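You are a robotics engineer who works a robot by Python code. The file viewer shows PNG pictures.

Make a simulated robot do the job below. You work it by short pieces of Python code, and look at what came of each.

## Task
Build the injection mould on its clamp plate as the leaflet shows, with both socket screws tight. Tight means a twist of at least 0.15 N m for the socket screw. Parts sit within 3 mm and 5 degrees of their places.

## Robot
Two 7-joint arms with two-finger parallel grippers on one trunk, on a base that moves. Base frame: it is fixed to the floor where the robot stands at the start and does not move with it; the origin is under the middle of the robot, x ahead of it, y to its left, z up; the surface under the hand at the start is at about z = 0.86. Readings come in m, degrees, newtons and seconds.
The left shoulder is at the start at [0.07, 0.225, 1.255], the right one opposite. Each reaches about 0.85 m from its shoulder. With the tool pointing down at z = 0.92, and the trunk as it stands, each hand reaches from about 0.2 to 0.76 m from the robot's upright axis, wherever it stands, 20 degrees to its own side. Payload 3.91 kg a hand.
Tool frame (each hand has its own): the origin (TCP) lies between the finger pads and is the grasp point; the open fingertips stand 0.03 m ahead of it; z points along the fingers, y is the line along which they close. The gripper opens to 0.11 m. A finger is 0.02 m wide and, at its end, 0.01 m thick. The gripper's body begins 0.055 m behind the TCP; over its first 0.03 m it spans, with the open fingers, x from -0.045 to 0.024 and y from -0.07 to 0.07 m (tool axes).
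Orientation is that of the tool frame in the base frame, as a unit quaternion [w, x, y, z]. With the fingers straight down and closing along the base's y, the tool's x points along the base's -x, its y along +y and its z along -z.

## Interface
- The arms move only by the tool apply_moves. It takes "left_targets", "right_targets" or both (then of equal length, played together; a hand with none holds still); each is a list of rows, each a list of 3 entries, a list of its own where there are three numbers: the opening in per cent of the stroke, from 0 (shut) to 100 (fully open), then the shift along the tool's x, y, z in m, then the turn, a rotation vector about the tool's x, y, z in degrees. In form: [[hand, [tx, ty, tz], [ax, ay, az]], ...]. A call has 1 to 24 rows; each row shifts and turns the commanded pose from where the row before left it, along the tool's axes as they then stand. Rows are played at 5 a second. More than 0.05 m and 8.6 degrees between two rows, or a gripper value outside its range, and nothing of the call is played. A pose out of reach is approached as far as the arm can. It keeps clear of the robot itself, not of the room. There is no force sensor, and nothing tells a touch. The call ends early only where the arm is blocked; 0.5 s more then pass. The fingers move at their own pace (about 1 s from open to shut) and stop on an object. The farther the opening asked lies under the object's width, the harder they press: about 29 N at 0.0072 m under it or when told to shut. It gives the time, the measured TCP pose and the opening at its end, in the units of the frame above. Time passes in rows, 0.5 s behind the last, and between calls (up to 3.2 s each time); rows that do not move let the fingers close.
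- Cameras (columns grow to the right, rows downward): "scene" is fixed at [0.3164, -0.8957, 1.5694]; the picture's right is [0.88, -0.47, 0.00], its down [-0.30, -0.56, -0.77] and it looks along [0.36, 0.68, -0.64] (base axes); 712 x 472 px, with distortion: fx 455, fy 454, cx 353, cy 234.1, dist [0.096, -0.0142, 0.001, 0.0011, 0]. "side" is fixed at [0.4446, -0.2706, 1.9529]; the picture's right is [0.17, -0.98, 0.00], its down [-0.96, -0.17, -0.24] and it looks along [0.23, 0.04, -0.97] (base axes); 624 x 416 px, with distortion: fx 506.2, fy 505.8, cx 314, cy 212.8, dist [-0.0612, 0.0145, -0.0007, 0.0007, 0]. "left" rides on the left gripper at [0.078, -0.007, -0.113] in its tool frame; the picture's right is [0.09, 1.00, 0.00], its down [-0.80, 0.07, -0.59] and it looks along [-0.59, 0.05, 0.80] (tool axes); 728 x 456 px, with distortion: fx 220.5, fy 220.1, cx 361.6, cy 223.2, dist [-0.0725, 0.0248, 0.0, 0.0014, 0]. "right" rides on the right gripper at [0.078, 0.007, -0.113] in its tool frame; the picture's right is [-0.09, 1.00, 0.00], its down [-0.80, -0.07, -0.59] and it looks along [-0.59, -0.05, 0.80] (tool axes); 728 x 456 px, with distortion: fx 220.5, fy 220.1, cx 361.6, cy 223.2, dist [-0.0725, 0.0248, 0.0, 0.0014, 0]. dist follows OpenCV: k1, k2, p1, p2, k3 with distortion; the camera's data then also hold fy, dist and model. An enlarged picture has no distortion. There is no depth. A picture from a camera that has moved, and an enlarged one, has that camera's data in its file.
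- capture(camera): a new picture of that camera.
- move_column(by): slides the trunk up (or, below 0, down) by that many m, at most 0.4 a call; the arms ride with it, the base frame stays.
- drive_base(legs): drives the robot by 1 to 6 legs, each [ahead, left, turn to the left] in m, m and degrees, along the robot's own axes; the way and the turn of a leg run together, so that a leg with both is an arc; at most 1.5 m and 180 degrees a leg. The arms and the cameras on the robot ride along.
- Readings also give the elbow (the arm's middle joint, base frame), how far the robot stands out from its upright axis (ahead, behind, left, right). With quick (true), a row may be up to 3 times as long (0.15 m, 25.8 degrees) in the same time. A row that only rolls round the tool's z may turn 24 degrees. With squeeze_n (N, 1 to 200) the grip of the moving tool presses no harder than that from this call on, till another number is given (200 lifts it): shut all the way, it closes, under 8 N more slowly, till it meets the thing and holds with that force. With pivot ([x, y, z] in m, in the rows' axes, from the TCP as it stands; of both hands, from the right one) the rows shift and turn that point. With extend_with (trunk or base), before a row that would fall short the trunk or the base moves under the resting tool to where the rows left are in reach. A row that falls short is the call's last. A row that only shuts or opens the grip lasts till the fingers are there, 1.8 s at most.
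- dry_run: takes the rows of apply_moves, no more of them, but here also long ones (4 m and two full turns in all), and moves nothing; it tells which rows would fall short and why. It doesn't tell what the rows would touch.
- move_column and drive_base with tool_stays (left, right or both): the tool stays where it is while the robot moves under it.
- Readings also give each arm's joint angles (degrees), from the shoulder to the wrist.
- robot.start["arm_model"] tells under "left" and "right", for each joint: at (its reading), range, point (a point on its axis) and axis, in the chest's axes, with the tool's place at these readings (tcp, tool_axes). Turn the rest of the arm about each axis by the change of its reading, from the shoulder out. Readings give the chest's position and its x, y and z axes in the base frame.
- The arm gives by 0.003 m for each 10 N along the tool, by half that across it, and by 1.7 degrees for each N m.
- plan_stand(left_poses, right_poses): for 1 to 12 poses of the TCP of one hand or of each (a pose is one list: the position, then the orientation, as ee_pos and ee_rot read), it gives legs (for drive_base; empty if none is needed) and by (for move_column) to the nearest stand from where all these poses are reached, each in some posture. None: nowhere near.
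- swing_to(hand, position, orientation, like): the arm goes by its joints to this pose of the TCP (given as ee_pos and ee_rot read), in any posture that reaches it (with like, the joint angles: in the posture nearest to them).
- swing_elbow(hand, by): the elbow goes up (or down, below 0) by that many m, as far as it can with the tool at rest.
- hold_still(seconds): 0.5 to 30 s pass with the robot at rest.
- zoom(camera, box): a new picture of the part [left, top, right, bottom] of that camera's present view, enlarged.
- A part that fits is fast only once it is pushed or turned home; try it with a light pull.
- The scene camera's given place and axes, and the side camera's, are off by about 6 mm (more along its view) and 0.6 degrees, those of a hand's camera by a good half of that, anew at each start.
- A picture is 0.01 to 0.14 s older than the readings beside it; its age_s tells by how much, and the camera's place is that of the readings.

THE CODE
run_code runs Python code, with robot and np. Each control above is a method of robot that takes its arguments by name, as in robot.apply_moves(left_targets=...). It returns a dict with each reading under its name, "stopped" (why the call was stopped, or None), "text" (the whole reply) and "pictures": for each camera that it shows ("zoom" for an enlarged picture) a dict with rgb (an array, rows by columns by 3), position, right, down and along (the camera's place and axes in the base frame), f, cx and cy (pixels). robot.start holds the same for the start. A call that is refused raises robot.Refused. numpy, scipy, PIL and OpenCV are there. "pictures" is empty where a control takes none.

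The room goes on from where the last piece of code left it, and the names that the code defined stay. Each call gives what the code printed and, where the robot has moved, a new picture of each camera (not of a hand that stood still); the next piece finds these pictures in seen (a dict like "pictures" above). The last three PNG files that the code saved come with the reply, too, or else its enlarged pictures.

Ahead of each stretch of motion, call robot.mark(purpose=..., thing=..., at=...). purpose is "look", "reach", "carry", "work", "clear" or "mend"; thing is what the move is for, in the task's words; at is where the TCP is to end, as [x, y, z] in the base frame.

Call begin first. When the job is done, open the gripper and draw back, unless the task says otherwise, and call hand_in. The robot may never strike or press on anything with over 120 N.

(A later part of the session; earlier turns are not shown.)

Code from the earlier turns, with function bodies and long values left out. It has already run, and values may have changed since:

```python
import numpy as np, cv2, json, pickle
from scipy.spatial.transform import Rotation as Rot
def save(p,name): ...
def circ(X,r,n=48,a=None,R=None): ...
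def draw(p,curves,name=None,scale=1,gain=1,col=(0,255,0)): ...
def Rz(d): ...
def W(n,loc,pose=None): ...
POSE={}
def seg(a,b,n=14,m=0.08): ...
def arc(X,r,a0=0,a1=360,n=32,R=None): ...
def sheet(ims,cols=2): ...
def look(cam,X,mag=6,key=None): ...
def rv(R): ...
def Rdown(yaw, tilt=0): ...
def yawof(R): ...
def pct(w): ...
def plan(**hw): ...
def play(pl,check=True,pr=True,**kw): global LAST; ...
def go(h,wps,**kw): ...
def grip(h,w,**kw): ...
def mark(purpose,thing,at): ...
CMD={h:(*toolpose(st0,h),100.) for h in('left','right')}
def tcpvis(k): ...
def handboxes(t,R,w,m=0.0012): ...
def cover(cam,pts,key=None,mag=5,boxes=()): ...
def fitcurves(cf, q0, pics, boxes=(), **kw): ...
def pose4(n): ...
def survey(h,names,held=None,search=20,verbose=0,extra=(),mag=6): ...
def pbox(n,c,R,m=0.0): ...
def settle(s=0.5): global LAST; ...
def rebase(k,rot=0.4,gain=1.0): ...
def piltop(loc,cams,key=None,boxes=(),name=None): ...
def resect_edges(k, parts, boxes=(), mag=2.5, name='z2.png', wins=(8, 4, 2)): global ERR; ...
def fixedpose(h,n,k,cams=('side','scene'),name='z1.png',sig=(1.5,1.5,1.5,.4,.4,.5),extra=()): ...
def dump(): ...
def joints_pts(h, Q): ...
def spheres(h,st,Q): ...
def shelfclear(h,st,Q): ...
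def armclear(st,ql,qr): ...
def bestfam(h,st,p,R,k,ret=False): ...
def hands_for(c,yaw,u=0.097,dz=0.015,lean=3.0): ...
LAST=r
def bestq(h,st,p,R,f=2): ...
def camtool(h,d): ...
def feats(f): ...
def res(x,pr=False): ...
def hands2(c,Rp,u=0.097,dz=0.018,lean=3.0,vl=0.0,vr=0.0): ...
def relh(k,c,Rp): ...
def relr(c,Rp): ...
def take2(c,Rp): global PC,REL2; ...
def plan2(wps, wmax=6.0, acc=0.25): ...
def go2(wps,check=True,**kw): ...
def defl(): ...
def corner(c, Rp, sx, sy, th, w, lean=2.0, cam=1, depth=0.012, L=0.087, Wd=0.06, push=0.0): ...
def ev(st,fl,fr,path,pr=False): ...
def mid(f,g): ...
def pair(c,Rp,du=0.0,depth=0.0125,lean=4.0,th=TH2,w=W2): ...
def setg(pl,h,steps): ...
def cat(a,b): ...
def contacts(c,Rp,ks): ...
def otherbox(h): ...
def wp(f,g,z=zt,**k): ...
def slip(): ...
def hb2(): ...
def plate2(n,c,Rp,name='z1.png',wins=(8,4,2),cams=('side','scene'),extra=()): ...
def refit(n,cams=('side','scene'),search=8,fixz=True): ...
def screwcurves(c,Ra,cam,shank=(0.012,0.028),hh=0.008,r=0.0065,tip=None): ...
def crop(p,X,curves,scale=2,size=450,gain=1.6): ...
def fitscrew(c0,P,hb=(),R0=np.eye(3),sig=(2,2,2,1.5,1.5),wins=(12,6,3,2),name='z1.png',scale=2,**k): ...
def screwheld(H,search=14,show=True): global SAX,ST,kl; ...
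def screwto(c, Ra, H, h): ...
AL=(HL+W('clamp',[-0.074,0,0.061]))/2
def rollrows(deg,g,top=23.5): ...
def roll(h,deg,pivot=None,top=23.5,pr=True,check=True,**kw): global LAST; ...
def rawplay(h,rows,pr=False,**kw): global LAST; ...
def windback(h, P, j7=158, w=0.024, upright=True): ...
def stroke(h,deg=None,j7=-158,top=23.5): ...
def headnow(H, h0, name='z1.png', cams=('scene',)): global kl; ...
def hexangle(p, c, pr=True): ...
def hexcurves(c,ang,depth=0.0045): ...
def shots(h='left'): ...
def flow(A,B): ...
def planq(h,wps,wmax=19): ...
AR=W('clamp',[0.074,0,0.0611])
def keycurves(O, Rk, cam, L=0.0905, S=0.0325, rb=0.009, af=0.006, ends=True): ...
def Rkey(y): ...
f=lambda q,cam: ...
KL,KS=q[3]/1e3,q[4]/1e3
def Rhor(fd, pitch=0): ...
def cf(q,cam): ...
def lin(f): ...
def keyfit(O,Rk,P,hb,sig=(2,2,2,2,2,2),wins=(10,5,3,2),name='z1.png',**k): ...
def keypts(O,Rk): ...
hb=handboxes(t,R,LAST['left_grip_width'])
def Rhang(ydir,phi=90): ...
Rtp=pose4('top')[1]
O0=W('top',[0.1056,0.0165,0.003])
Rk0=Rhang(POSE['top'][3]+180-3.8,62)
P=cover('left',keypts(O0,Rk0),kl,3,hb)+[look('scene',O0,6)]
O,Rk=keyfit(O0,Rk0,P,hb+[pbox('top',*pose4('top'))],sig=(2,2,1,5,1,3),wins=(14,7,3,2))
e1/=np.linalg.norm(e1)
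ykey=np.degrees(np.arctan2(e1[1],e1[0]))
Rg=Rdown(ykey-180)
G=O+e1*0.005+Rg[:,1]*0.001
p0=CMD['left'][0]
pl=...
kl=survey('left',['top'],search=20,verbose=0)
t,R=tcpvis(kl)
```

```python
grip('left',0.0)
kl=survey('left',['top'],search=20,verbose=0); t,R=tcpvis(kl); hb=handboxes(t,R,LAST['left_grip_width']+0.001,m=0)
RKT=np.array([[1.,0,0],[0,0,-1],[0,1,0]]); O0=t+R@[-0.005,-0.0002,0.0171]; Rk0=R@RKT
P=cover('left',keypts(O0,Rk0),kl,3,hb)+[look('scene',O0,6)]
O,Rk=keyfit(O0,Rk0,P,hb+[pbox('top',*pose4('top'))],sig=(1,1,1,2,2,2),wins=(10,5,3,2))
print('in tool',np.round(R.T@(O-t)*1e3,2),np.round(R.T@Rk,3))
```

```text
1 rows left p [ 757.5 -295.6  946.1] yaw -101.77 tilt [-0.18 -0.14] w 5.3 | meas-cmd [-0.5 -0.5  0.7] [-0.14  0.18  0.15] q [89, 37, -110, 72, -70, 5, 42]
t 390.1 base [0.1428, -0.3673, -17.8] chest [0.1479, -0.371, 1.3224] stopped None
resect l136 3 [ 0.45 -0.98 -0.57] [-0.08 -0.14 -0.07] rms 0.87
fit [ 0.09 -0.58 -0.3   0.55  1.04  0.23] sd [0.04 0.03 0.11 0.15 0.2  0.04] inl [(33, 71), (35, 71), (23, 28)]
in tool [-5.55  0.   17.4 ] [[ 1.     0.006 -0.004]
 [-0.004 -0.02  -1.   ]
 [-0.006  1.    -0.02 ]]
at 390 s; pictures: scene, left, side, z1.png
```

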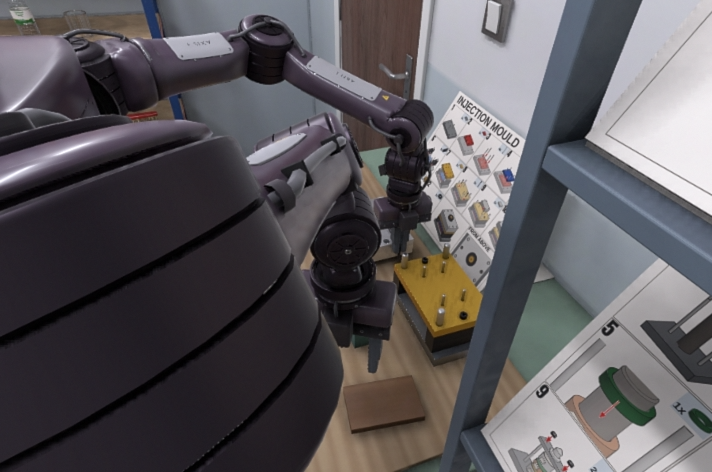

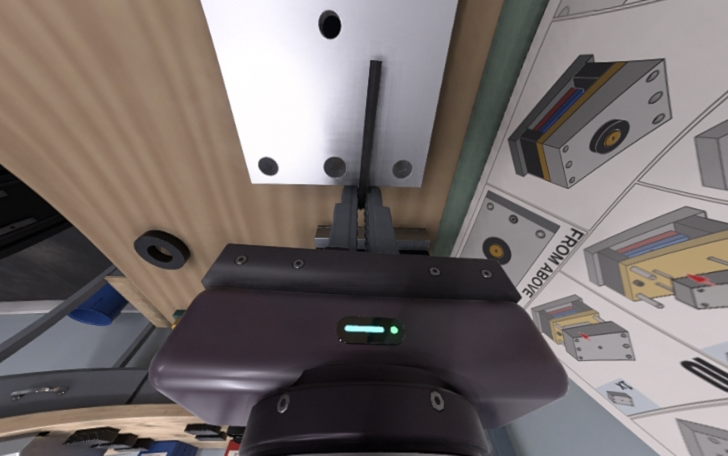

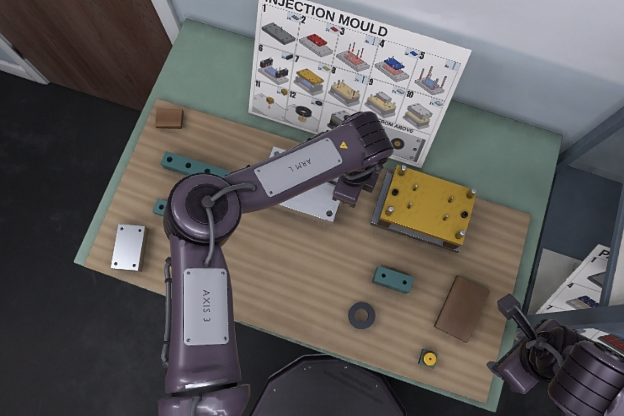

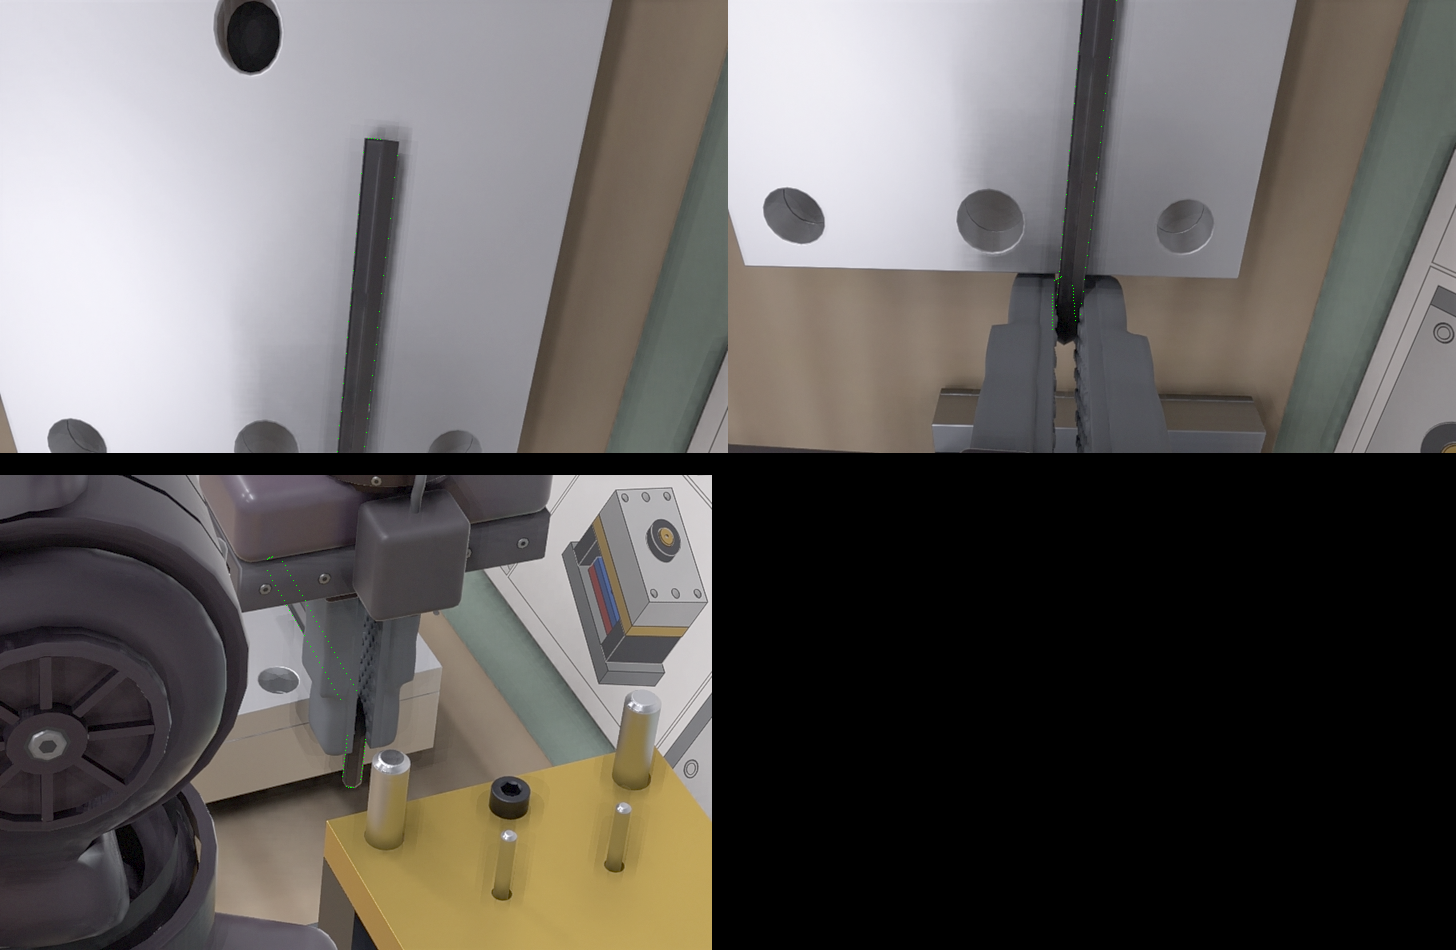

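```python
def hexfit(c0,a0,P,name=None):
    def f(q,cam):
        c=c0+np.asarray(q[:3])/1e3; V=circ(c,0.00302/np.cos(np.pi/6),a=np.radians(a0+q[3]+30+60*np.arange(7)))
        return screwcurves(c,np.eye(3),cam,shank=None)+([seg(V[i]-[0,0,0.0003],V[i+1]-[0,0,0.0003],6,0.2) for i in range(6)] if cam[2]>1.8 else [])
    q=fitcurves(f,np.zeros(4),P,(),wins=(4,2),sig=(1,1,.3,5),ming=1.5)
    return c0+q[:3]/1e3,a0+q[3],[crop(p,c0,f(q,p['position']),6,size=360,gain=2) for p in P]
SH={};ims=[]
for nm,H,a0 in(('L',AL,43.3),('R',AR,42.)):
    c0=H+[0,0,0.008]; P=[look('side',c0,6),look('scene',c0,6)]; c,a,im=hexfit(c0,a0,P); SH[nm]=(c,a); ims+=im; print(nm,np.round((c-H)*1e3,2),a,hexangle(P[1],c))
save(sheet(ims,cols=4),'z2.png')
KH=(np.array([-0.0053,-0.0001,0.0173]),RKT.copy()); KT=KH[0]+[0,0,KS]
rebase(kl,rot=0.3,gain=0.6); Rg=Rdown(43.3-150); tg=SH['L'][0]+[0,0,0.005]-Rg@KT; p0=CMD['left'][0]
mark('carry','hex key',tg-[0,0,0.009])
go('left',[dict(p=np.r_[p0[:2],p0[2]+0.015],v=0.015),dict(p=np.r_[p0[:2]+[0,-0.004],1.03],b=0.025),dict(p=np.r_[tg[:2],1.03],R=Rg,b=0.008),dict(p=tg,v=0.008)]); settle()
def keynow(nm,name='z1.png'):
    global kl,KH,KT
    kl=survey('left',['yellow#1','top'],search=16,verbose=0); t,R=tcpvis(kl); hb=handboxes(t,R,0.0062,m=0); O0,Rk0=t+R@KH[0],R@KH[1]; c,a=SH[nm]
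    hb+=[(c-[0,0,0.004],np.eye(3),np.array([0.0055,0.0055,0.0042]))]
    P=cover('left',keypts(O0,Rk0),kl,4,hb)+[look('scene',O0+Rk0[:,1]*0.025,6)]
    O,Rk=keyfit(O0,Rk0,P,hb,sig=(.5,.5,.5,.7,.7,.7),wins=(5,3,2),name=None); KH=(R.T@(O-t),R.T@Rk); tip=O+Rk[:,1]*KS; KT=R.T@(tip-t)
    fl=np.degrees(np.arctan2(Rk[1,2],Rk[0,2]))
    print('tip in tool',np.round(KT*1e3,2),'tip off socket',np.round((tip-c)*1e3,2),'lean',np.round(np.degrees(-Rk[:2,1]),2),'flats off %.1f'%((fl-a+30)%60-30),'vis-cmd',np.round((t-CMD['left'][0])*1e3,2),np.round(np.degrees(rv(R@CMD['left'][1].T)),2))
    pl_=look('left',c,6,kl); save(sheet([crop(pl_,c,[arc(c,0.0065),arc(tip,0.003)],3),crop(P[-1],c,keycurves(O,Rk,P[-1]['position'],L=KL,S=KS,af=0.00583),4),crop(P[-1],c,[],4)],cols=3),name)
    return tip,Rk
tip,Rk=keynow('L')
```

```text
fit [-0.01 -0.21  0.07  0.64] sd [0.03 0.02 0.04 3.15] inl [(70, 96), (60, 60)]
flat at 44.6 deg, amp 54.4
L [-0.01 -0.21  8.07] 43.93701332962756 44.64276191176141
fit [ 0.06 -0.24 -0.02 -0.17] sd [0.02 0.02 0.04 2.97] inl [(73, 96), (60, 60)]
flat at 37.2 deg, amp 46.3
R [ 0.06 -0.24  7.98] 41.830511437036584 37.22420854546529
vis-cmd [-0.54  0.94  1.24] [-0.28  0.16  0.13]
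8 rows left p [ 758.8 -381.  1016.4] yaw -106.67 tilt [ 0.32 -0.05] w 5.3 | meas-cmd [-0.8 -0.8 -0.8] [-0.05 -0.32  0.03] q [99, 24, -115, 69, -72, 15, 47]
t 392.5 base [0.1428, -0.3672, -17.8] chest [0.1488, -0.3715, 1.323] stopped None
resect l137 5 [ 1.12 -1.23 -1.04] [-0.17 -0.01  0.02] rms 0.44
fit [ 0.01 -0.25 -0.41  0.7   0.43  0.24] sd [0.03 0.02 0.09 0.12 0.15 0.03] inl [(33, 72), (32, 72), (29, 29)]
tip in tool [-5.23 -0.37 50.4 ] tip off socket [ 0.07 -0.2   3.89] lean [ 0.17 -0.4 ] flats off -0.4 vis-cmd [ 0.08 -0.09 -0.72] [-0.3  -0.26 -0.04]
at 393 s; pictures: scene, left, side, z2.png, z1.png
```

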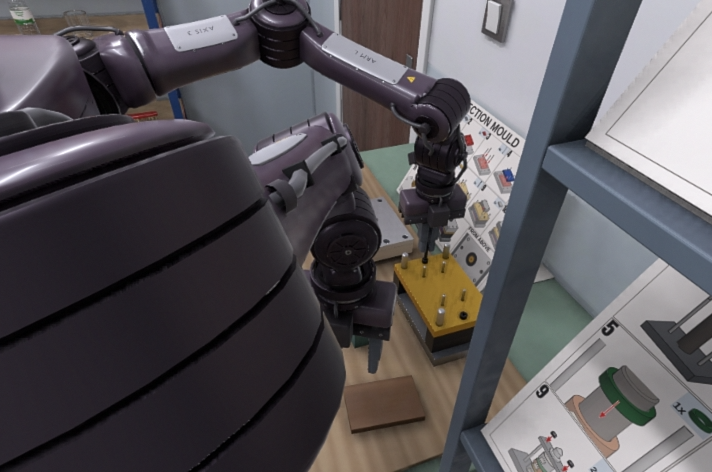

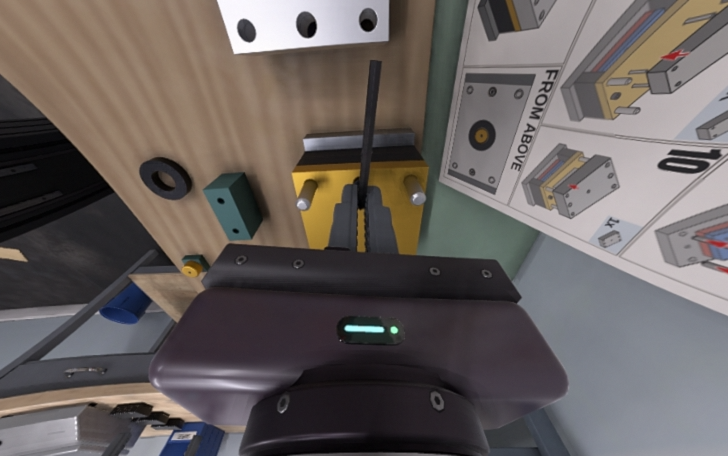

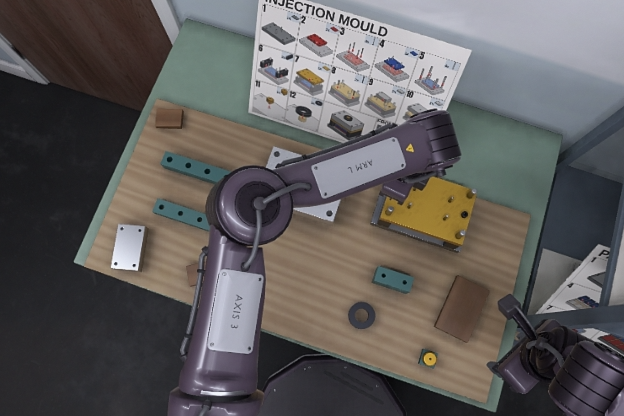

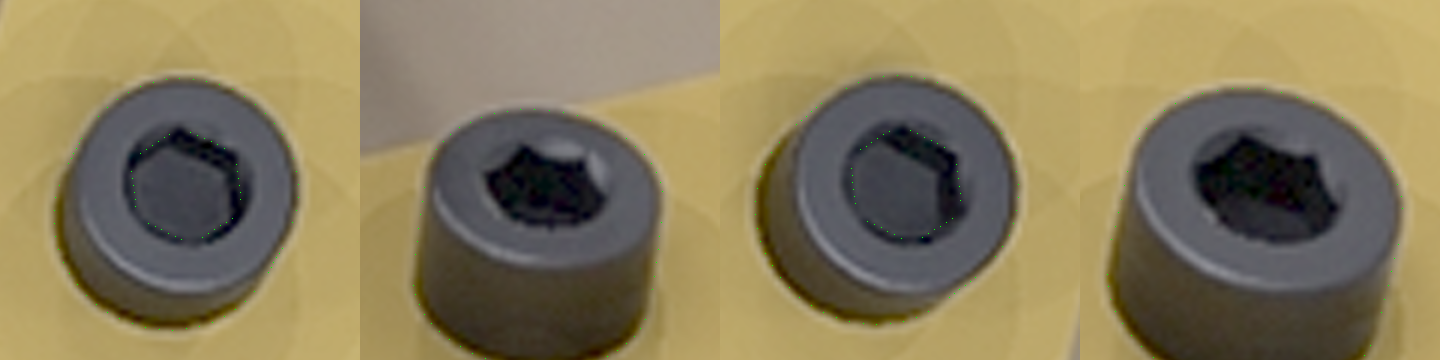

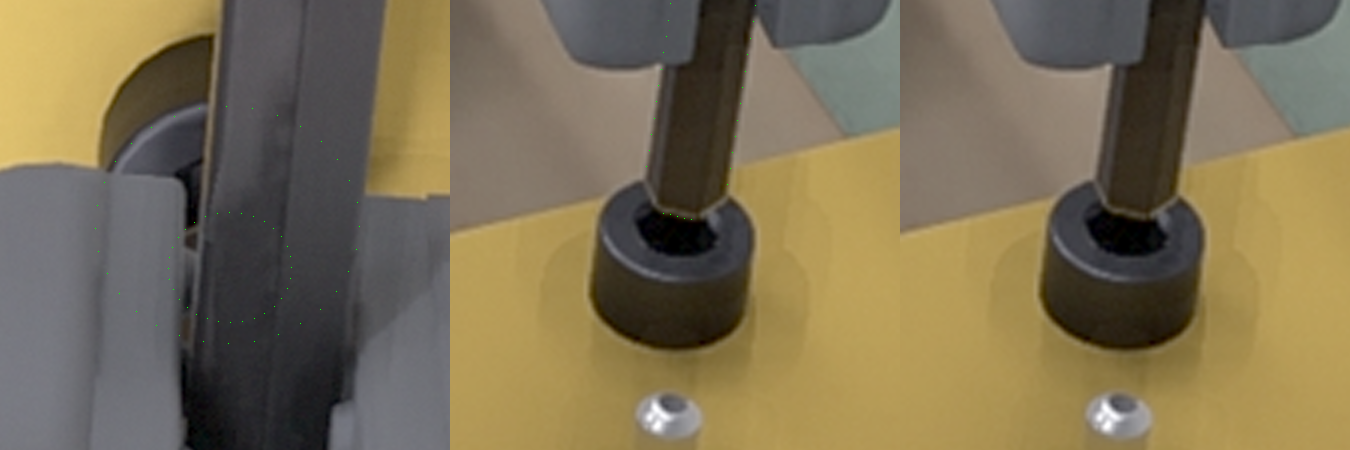

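```python
rebase(kl,rot=0.0); d=SH['L'][0]-tip
go('left',[dict(p=CMD['left'][0]+[d[0],d[1],d[2]-0.003],v=0.002)]); settle(); tip,Rk=keynow('L')
```

```text
vis-cmd [ 0.08 -0.09 -0.72] [-0.3  -0.26 -0.04]
4 rows left p [ 758.9 -379.8 1011.3] yaw -106.67 tilt [ 0.32 -0.05] w 5.3 | meas-cmd [-0.7  0.3  1.7] [-0.05 -0.32  0.03] q [98, 24, -115, 69, -72, 14, 47]
t 394.0 base [0.1428, -0.3673, -17.8] chest [0.1489, -0.3716, 1.323] stopped None
resect l138 4 [ 0.63 -0.06 -0.54] [-0.09  0.   -0.03] rms 0.36
fit [-0.07  0.    0.46  0.07  0.11  0.  ] sd [0.04 0.02 0.22 0.25 0.21 0.03] inl [(33, 67), (28, 67), (27, 29)]
tip in tool [-5.23 -0.51 49.94] tip off socket [-0.17  0.46 -0.73] lean [ 0.23 -0.59] flats off -0.5 vis-cmd [-0.08  0.31  1.82] [-0.18 -0.31 -0.08]
at 394 s; pictures: scene, left, side, z1.png
```

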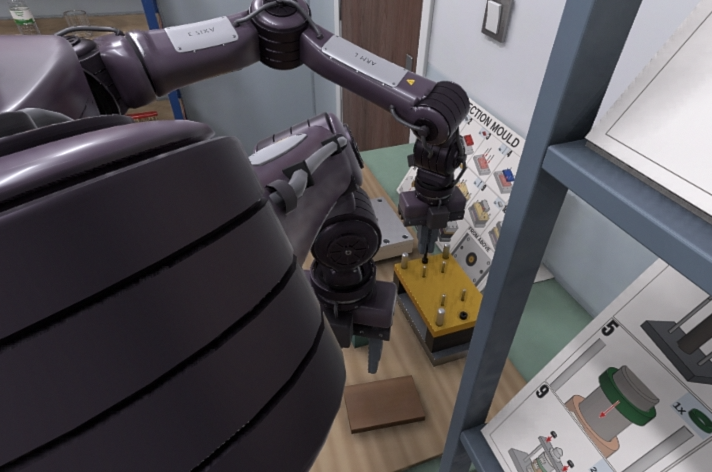

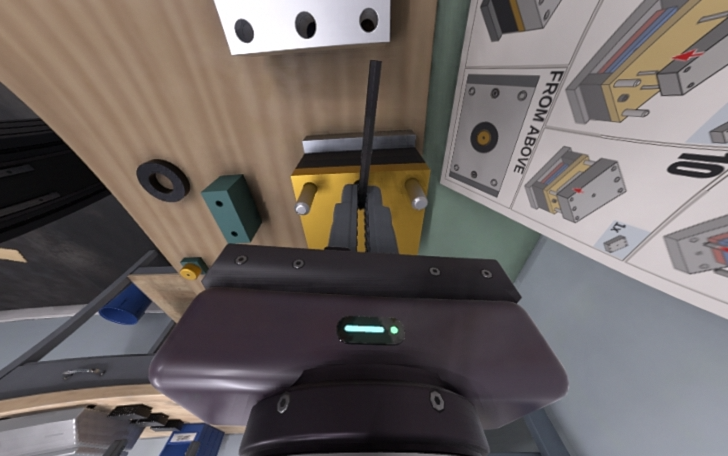

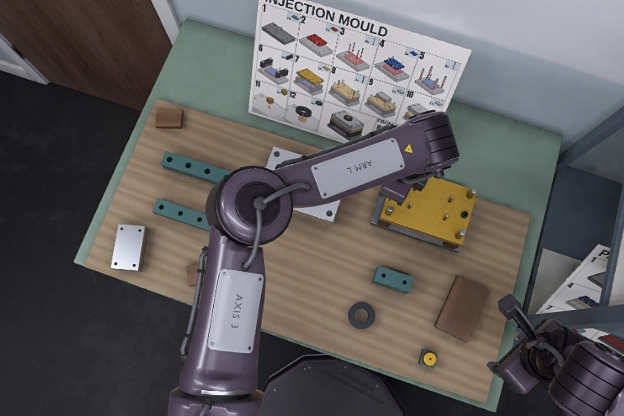

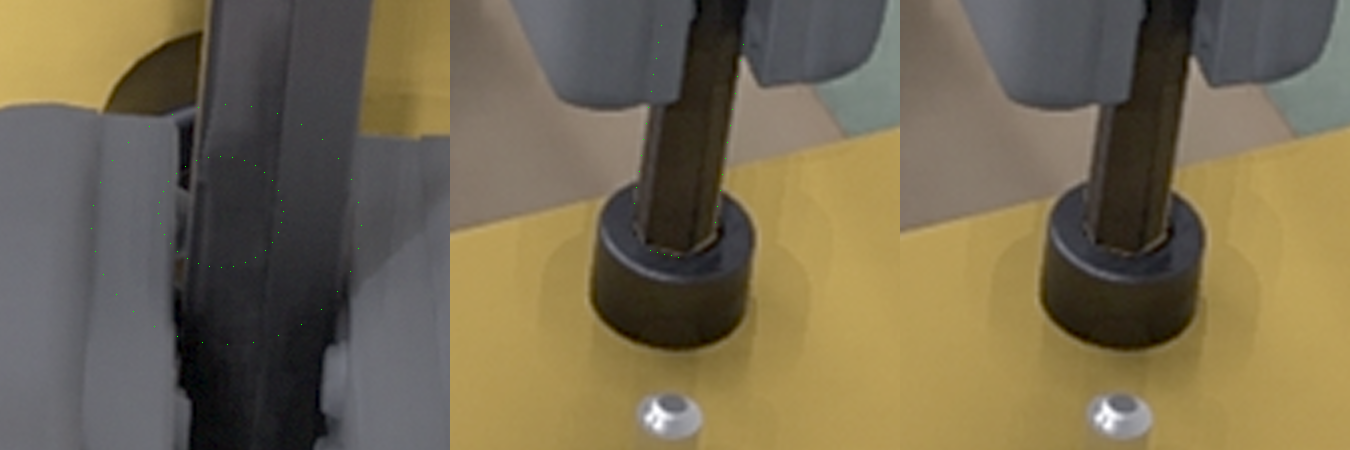

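```python
go('left',[dict(p=CMD['left'][0]+[0.0003,-0.0009,-0.0003],v=0.0006)]); settle(); tip,Rk=keynow('L')
```

```text
2 rows left p [ 759.2 -380.5 1010.6] yaw -106.67 tilt [0.18 0.14] w 5.3 | meas-cmd [-0.7  0.5  1.3] [ 0.14 -0.18  0.03] q [98, 24, -115, 68, -72, 15, 47]
t 395.0 base [0.1428, -0.3673, -17.8] chest [0.1489, -0.3715, 1.323] stopped None
resect l139 4 [-0.25  0.31  0.5 ] [-0.09  0.06 -0.01] rms 0.3
fit [ 0.03  0.01 -0.52  0.07  0.4   0.01] sd [0.03 0.02 0.17 0.24 0.18 0.03] inl [(33, 67), (29, 67), (27, 28)]
tip in tool [-5.24 -0.72 50.46] tip off socket [-0.11  0.04 -2.45] lean [ 0.79 -0.79] flats off -0.5 vis-cmd [0.03 0.64 0.93] [-0.06 -0.15 -0.09]
at 395 s; pictures: scene, side, z1.png
```

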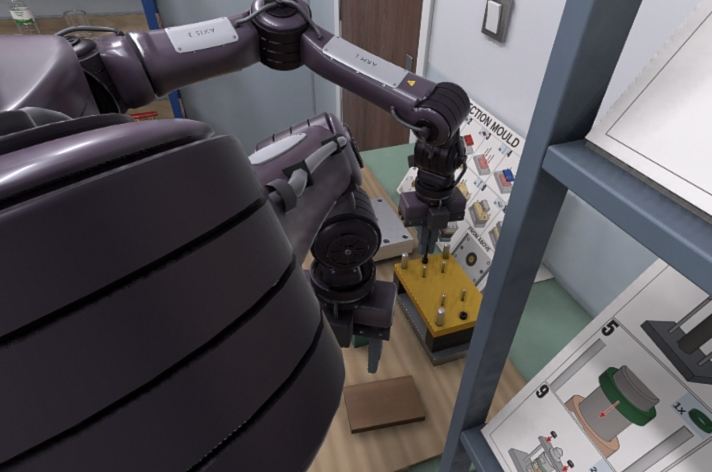

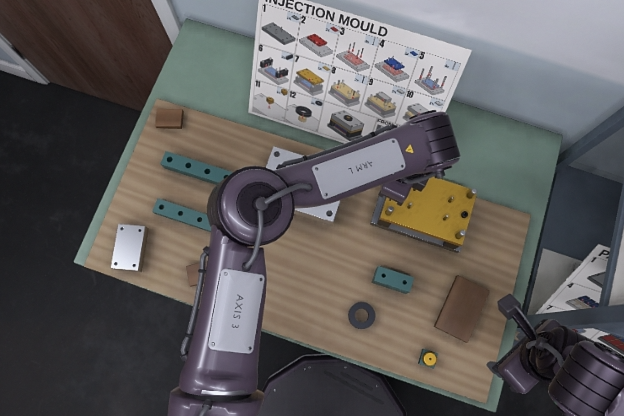

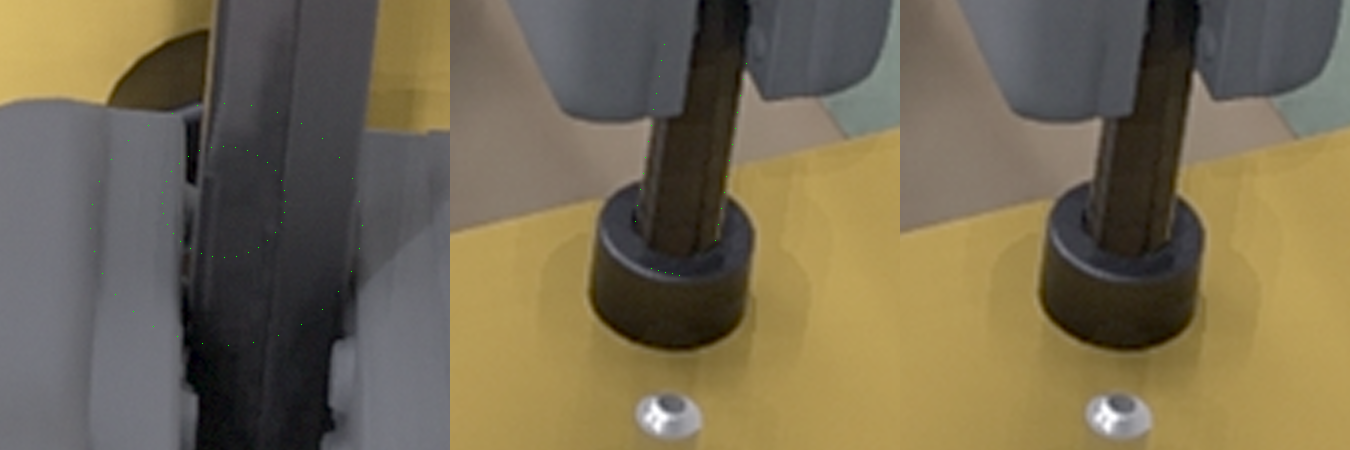

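```python
mark('work','socket screw',CMD['left'][0]-[0,0,0.003])
KT0=np.array([-0.0052,-0.0003,0.0502])
go('left',[dict(p=CMD['left'][0]+[0,0.0003,-0.003],v=0.0015)],pr=False)
def turnkey(deg,step=4.):
    n=int(np.ceil(abs(deg)/step)); pv=np.r_[KT0[:2],0]; p,R,g=CMD['left']
    return play({'left':[(p+R@pv-R@Rz(deg*(i+1)/n)@pv,R@Rz(deg*(i+1)/n),g) for i in range(n)]})
def keyyaw():
    # the long leg's direction in the hand, from the hand camera alone
    t,R=tcpvis(kl); O0,Rk0=t+R@KH0[0],R@KH0[1]; hb=handboxes(t,R,0.0062,m=0); P=cover('left',keypts(O0,Rk0),kl,4,hb)
    f=lambda q,cam:keycurves(O0+R[:,1]*q[0]/1e3,Rz(q[1])@Rk0,cam,L=KL,S=KS,af=0.00583)[:2]
    q=fitcurves(f,np.zeros(2),P,hb,wins=(40,20,8,3),sig=(1,10),ming=2,verbose=False); print('hand yaw %.2f, key lags by %.2f, opening %.1f'%(yawof(R),q[1],LAST['left_grip_width']*1e3)); return q[1]
KH0=(np.array([-0.0053,-0.0001,0.0175]),RKT.copy())
turnkey(14); settle(); kl=survey('left',['yellow#1','top'],search=16,verbose=0); lag=keyyaw(); t,R=tcpvis(kl); print('depth',np.round((t+R@KT0-SH['L'][0])*1e3,2),'vis-cmd',np.round((t-CMD['left'][0])*1e3,2),np.round(np.degrees(rv(R@CMD['left'][1].T)),2))
p=look('scene',SH['L'][0],6); save(sheet([crop(p,SH['L'][0],[],4),draw(look('left',t+R@[0.02,0,0.017],3,kl),[],gain=1.5)]),'z1.png')
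```

```text
4 rows left p [ 759.3 -380.3 1007.2] yaw -119.59 tilt [0.26 0.02] w 5.7 | meas-cmd [-1.8  1.   0.9] [ 0.01 -0.26  1.11] q [99, 23, -117, 68, -70, 16, 34]
t 397.2 base [0.1428, -0.3673, -17.8] chest [0.1469, -0.3717, 1.3218] stopped None
resect l140 4 [ 1.09  0.77 -0.31] [-0.06 -0.09  0.03] rms 0.45
hand yaw -119.84, key lags by 3.15, opening 5.7
depth [-0.03  0.1  -5.17] vis-cmd [-0.57  0.54  0.96] [-0.07 -0.37  0.86]
at 398 s; pictures: scene, left, side, z1.png
```

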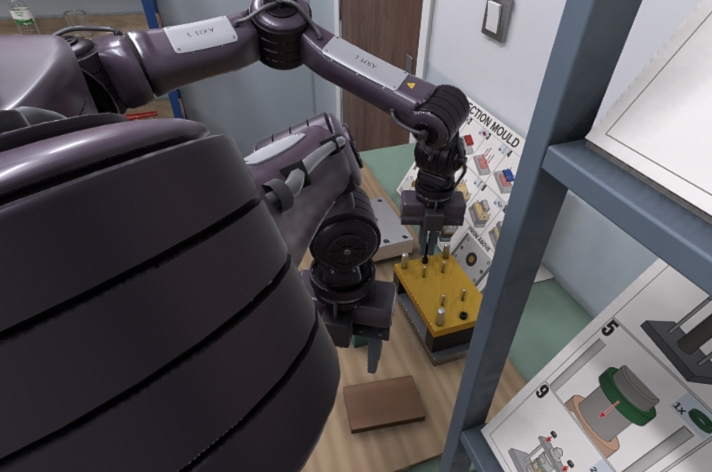

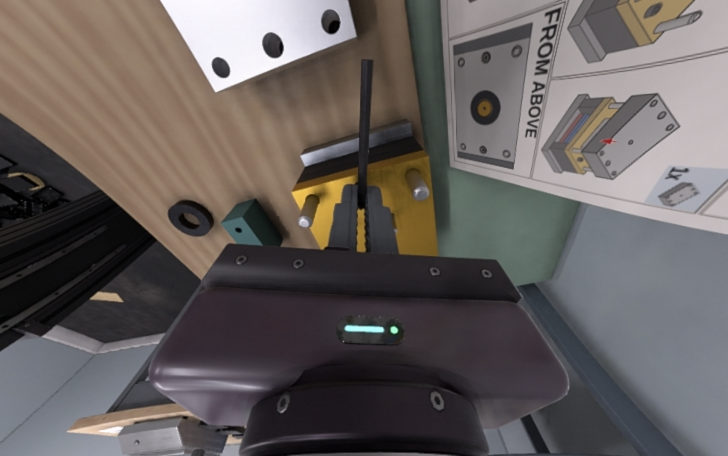

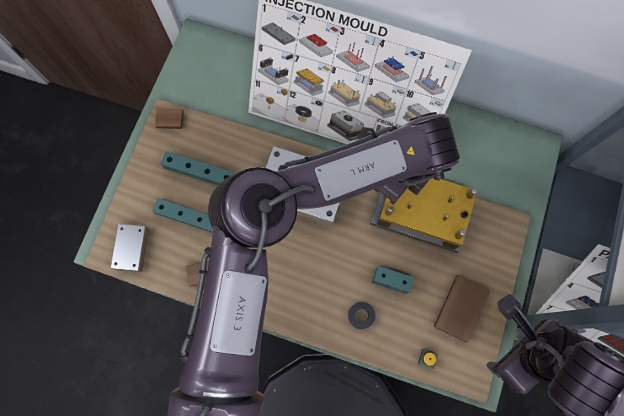

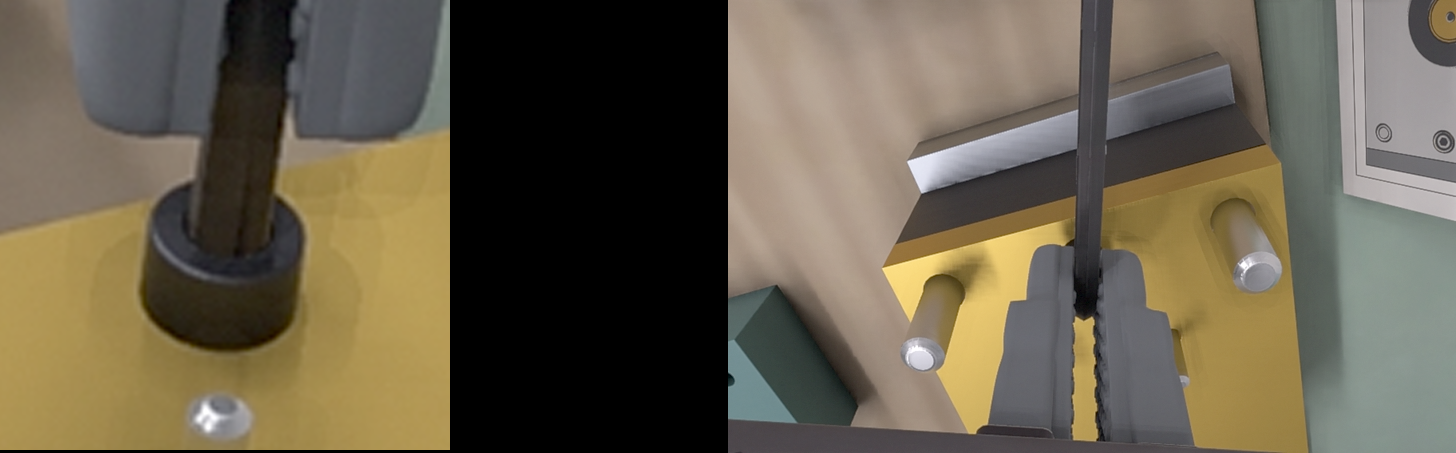

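```python
turnkey(-6,step=3); p0=CMD['left'][0]; t,R=tcpvis(kl)
Rg=Rdown(42.0-150); tg=SH['R'][0]+[0,0,0.004]-Rg@KT0
mark('carry','hex key',tg-[0,0,0.009])
go('left',[dict(p=p0+[0,0,0.008],v=0.004),dict(p=p0+[0,0,0.02],v=0.012,b=0.008),dict(p=np.r_[tg[:2],p0[2]+0.02],R=Rg,b=0.006),dict(p=tg,v=0.005)]); settle()
KH=KH0; tip,Rk=keynow('R')
c0=AL+[0,0,0.008]; P=[look('left',c0,6,kl),look('scene',c0,6)]; a=hexangle(P[0],SH['L'][0]); hexangle(P[1],SH['L'][0])
save(sheet([crop(P[0],SH['L'][0],hexcurves(SH['L'][0],a),4,gain=2),crop(P[1],SH['L'][0],[],6,gain=2)]),'z2.png')
```

```text
2 rows left p [ 761.  -380.1 1007.7] yaw -115.16 tilt [-0.29 -0.18] w 5.3 | meas-cmd [0.4 0.9 1.4] [-0.19  0.29 -0.46] q [98, 23, -116, 68, -71, 16, 38]
t 398.4 base [0.1429, -0.3672, -17.8] chest [0.1476, -0.3713, 1.3225] stopped None
10 rows left p [ 737.  -526.6 1015.5] yaw -108.23 tilt [-0.16  0.03] w 5.3 | meas-cmd [-0.5  0.1 -0.8] [ 0.03  0.16 -0.23] q [95, -4, -116, 42, -75, 23, 47]
t 401.4 base [0.1428, -0.3673, -17.8] chest [0.1491, -0.3734, 1.319] stopped None
resect l141 6 [ 0.44 -0.13  0.73] [0.08 0.02 0.14] rms 0.18
fit [ 0.05 -0.1   0.01  0.88  0.58  0.96] sd [0.03 0.02 0.1  0.11 0.15 0.03] inl [(33, 72), (39, 72), (23, 23)]
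tip in tool [-5.01 -0.5  50.18] tip off socket [0.25 0.95 3.5 ] lean [ 0.68 -0.98] flats off 0.9 vis-cmd [ 0.48  0.61 -0.51] [ 0.11  0.09 -0.23]
Traceback (most recent call last):
  File "code167", line 6, in <module>
    c0=AL+[0,0,0.008]; P=[look('left',c0,6,kl),look('scene',c0,6)]; a=hexangle(P[0],SH['L'][0]); hexangle(P[1],SH['L'][0])
                                                                      ~~~~~~~~^^^^^^^^^^^^^^^^^
TypeError: 'NoneType' object is not subscriptable
at 402 s; pictures: scene, left, side, z1.png
```

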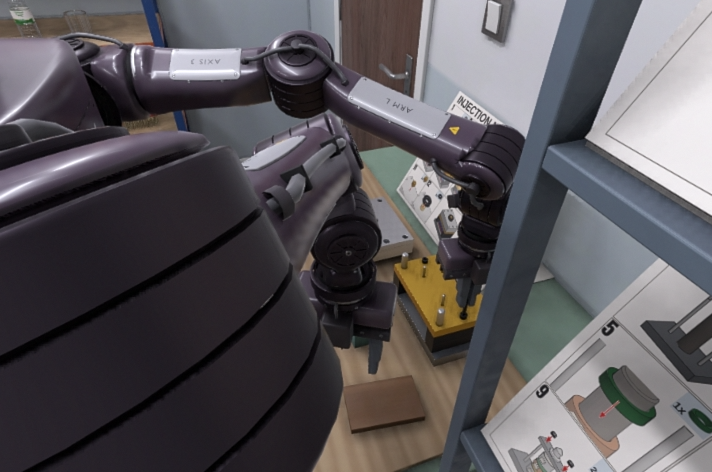

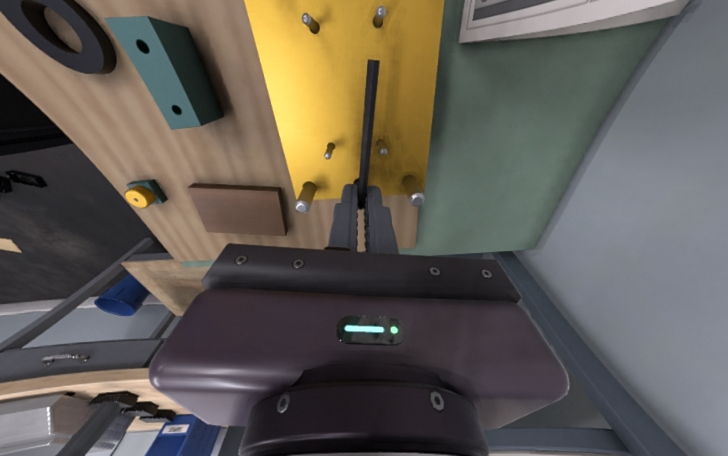

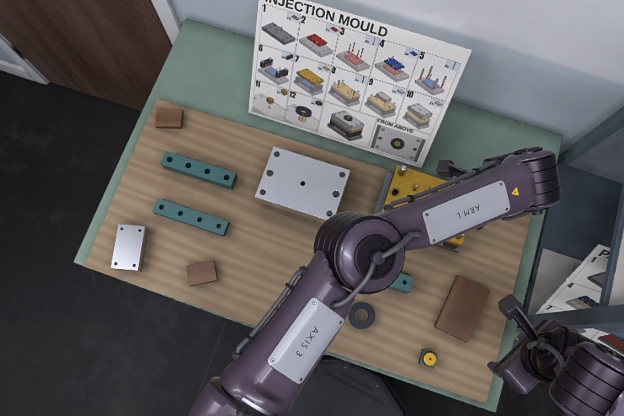

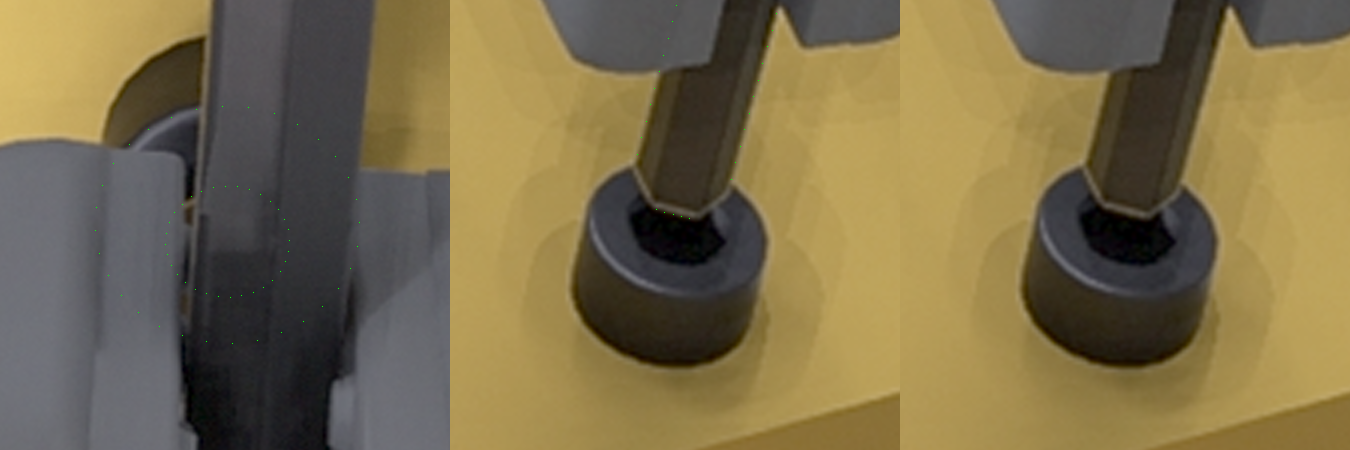

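```python
print('left socket now',hexangle(look('scene',SH['L'][0],6),SH['L'][0]))
rebase(kl,rot=0.0); d=SH['R'][0]-tip; p0=CMD['left'][0]; pv=t=None
R1=Rz(-0.8)@CMD['left'][1]
go('left',[dict(p=p0+[d[0],d[1],-0.001],R=R1,v=0.001),dict(p=p0+[d[0],d[1],d[2]-0.003],v=0.002)]); settle(); KH=(KH[0],KH[1]); tip,Rk=keynow('R')
```

```text
flat at 39.6 deg, amp 44.0
left socket now 39.60613971547802
vis-cmd [ 0.48  0.61 -0.51] [ 0.11  0.09 -0.23]
5 rows left p [ 737.2 -527.5 1010.2] yaw -108.71 tilt [-0.11  0.35] w 5.3 | meas-cmd [-0.5 -0.5  0.9] [0.35 0.11 0.09] q [94, -4, -117, 42, -75, 23, 47]
t 403.3 base [0.1429, -0.3672, -17.8] chest [0.1492, -0.373, 1.319] stopped None
resect l142 6 [-0.17 -0.45  0.62] [ 0.05 -0.02  0.07] rms 0.21
fit [ 0.06 -0.04 -0.26 -0.7   0.98 -0.07] sd [0.03 0.02 0.2  0.26 0.23 0.03] inl [(33, 67), (35, 67), (17, 23)]
tip in tool [-5.59 -0.83 50.43] tip off socket [-0.49 -0.36 -2.47] lean [ 1.42 -0.32] flats off 0.3 vis-cmd [-0.16  0.04  0.79] [ 0.14 -0.14  0.09]
at 404 s; pictures: scene, left, side, z1.png
```

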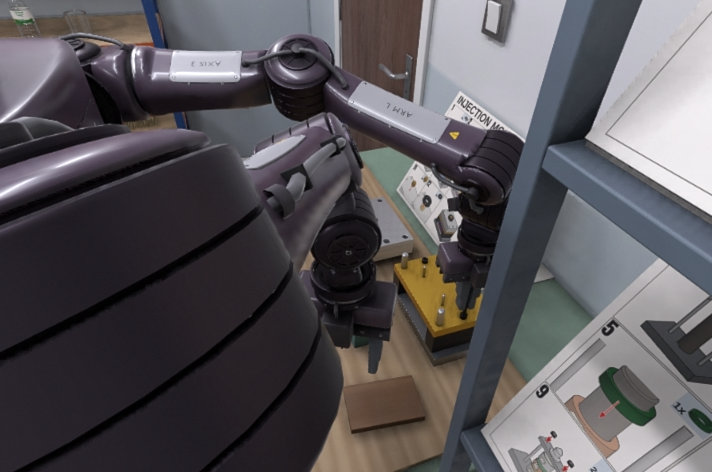

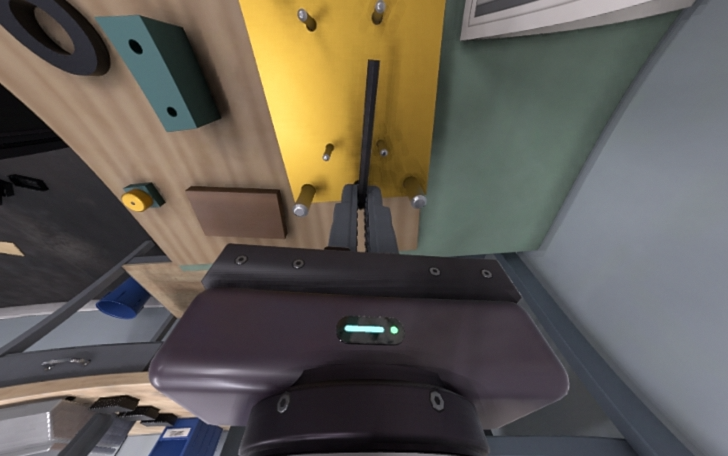

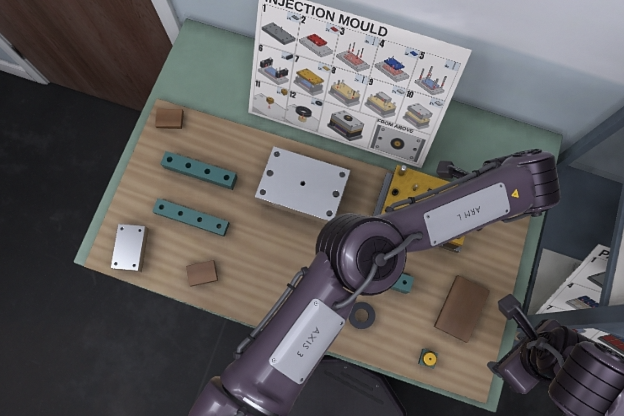

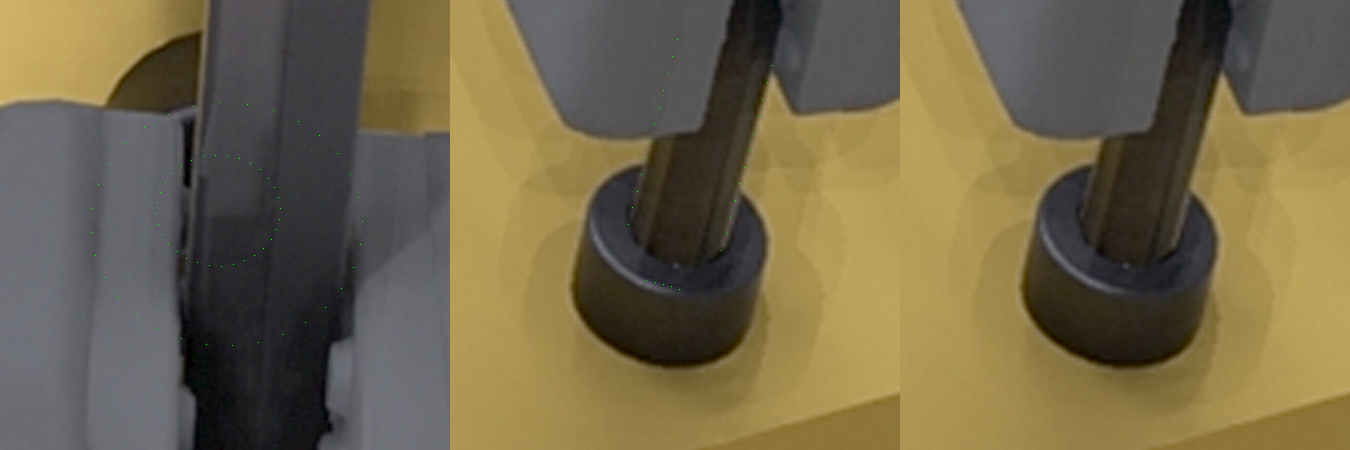

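```python
mark('work','socket screw',CMD['left'][0]-[0,0,0.003])
go('left',[dict(p=CMD['left'][0]+[0.0001,0.0001,-0.003],v=0.0015)],pr=False)
turnkey(14); settle(); kl=survey('left',['yellow#1'],search=16,verbose=0); lag=keyyaw(); t,R=tcpvis(kl); print('depth',np.round((t+R@KT0-SH['R'][0])*1e3,2),'vis-cmd',np.round((t-CMD['left'][0])*1e3,2),np.round(np.degrees(rv(R@CMD['left'][1].T)),2))
p=look('scene',SH['R'][0],6); save(sheet([crop(p,SH['R'][0],[],4),draw(look('left',t+R@[0.02,0,0.017],3,kl),[],gain=1.5)]),'z1.png')
```

```text
4 rows left p [ 737.8 -527.2 1005.7] yaw -122.26 tilt [ 0.16 -0.05] w 5.4 | meas-cmd [-1.1  0.3 -0.6] [-0.05 -0.16  0.54] q [95, -4, -119, 43, -72, 24, 36]
t 405.8 base [0.1428, -0.3672, -17.8] chest [0.1461, -0.3716, 1.3193] stopped None
resect l143 4 [ 1.07 -0.35 -0.22] [-0.07 -0.2  -0.01] rms 0.02
hand yaw -122.23, key lags by 2.66, opening 5.4
depth [-0.05 -0.06 -4.94] vis-cmd [-0.8   0.35  1.09] [-0.2  -0.51  0.57]
at 406 s; pictures: scene, left, side, z1.png
```

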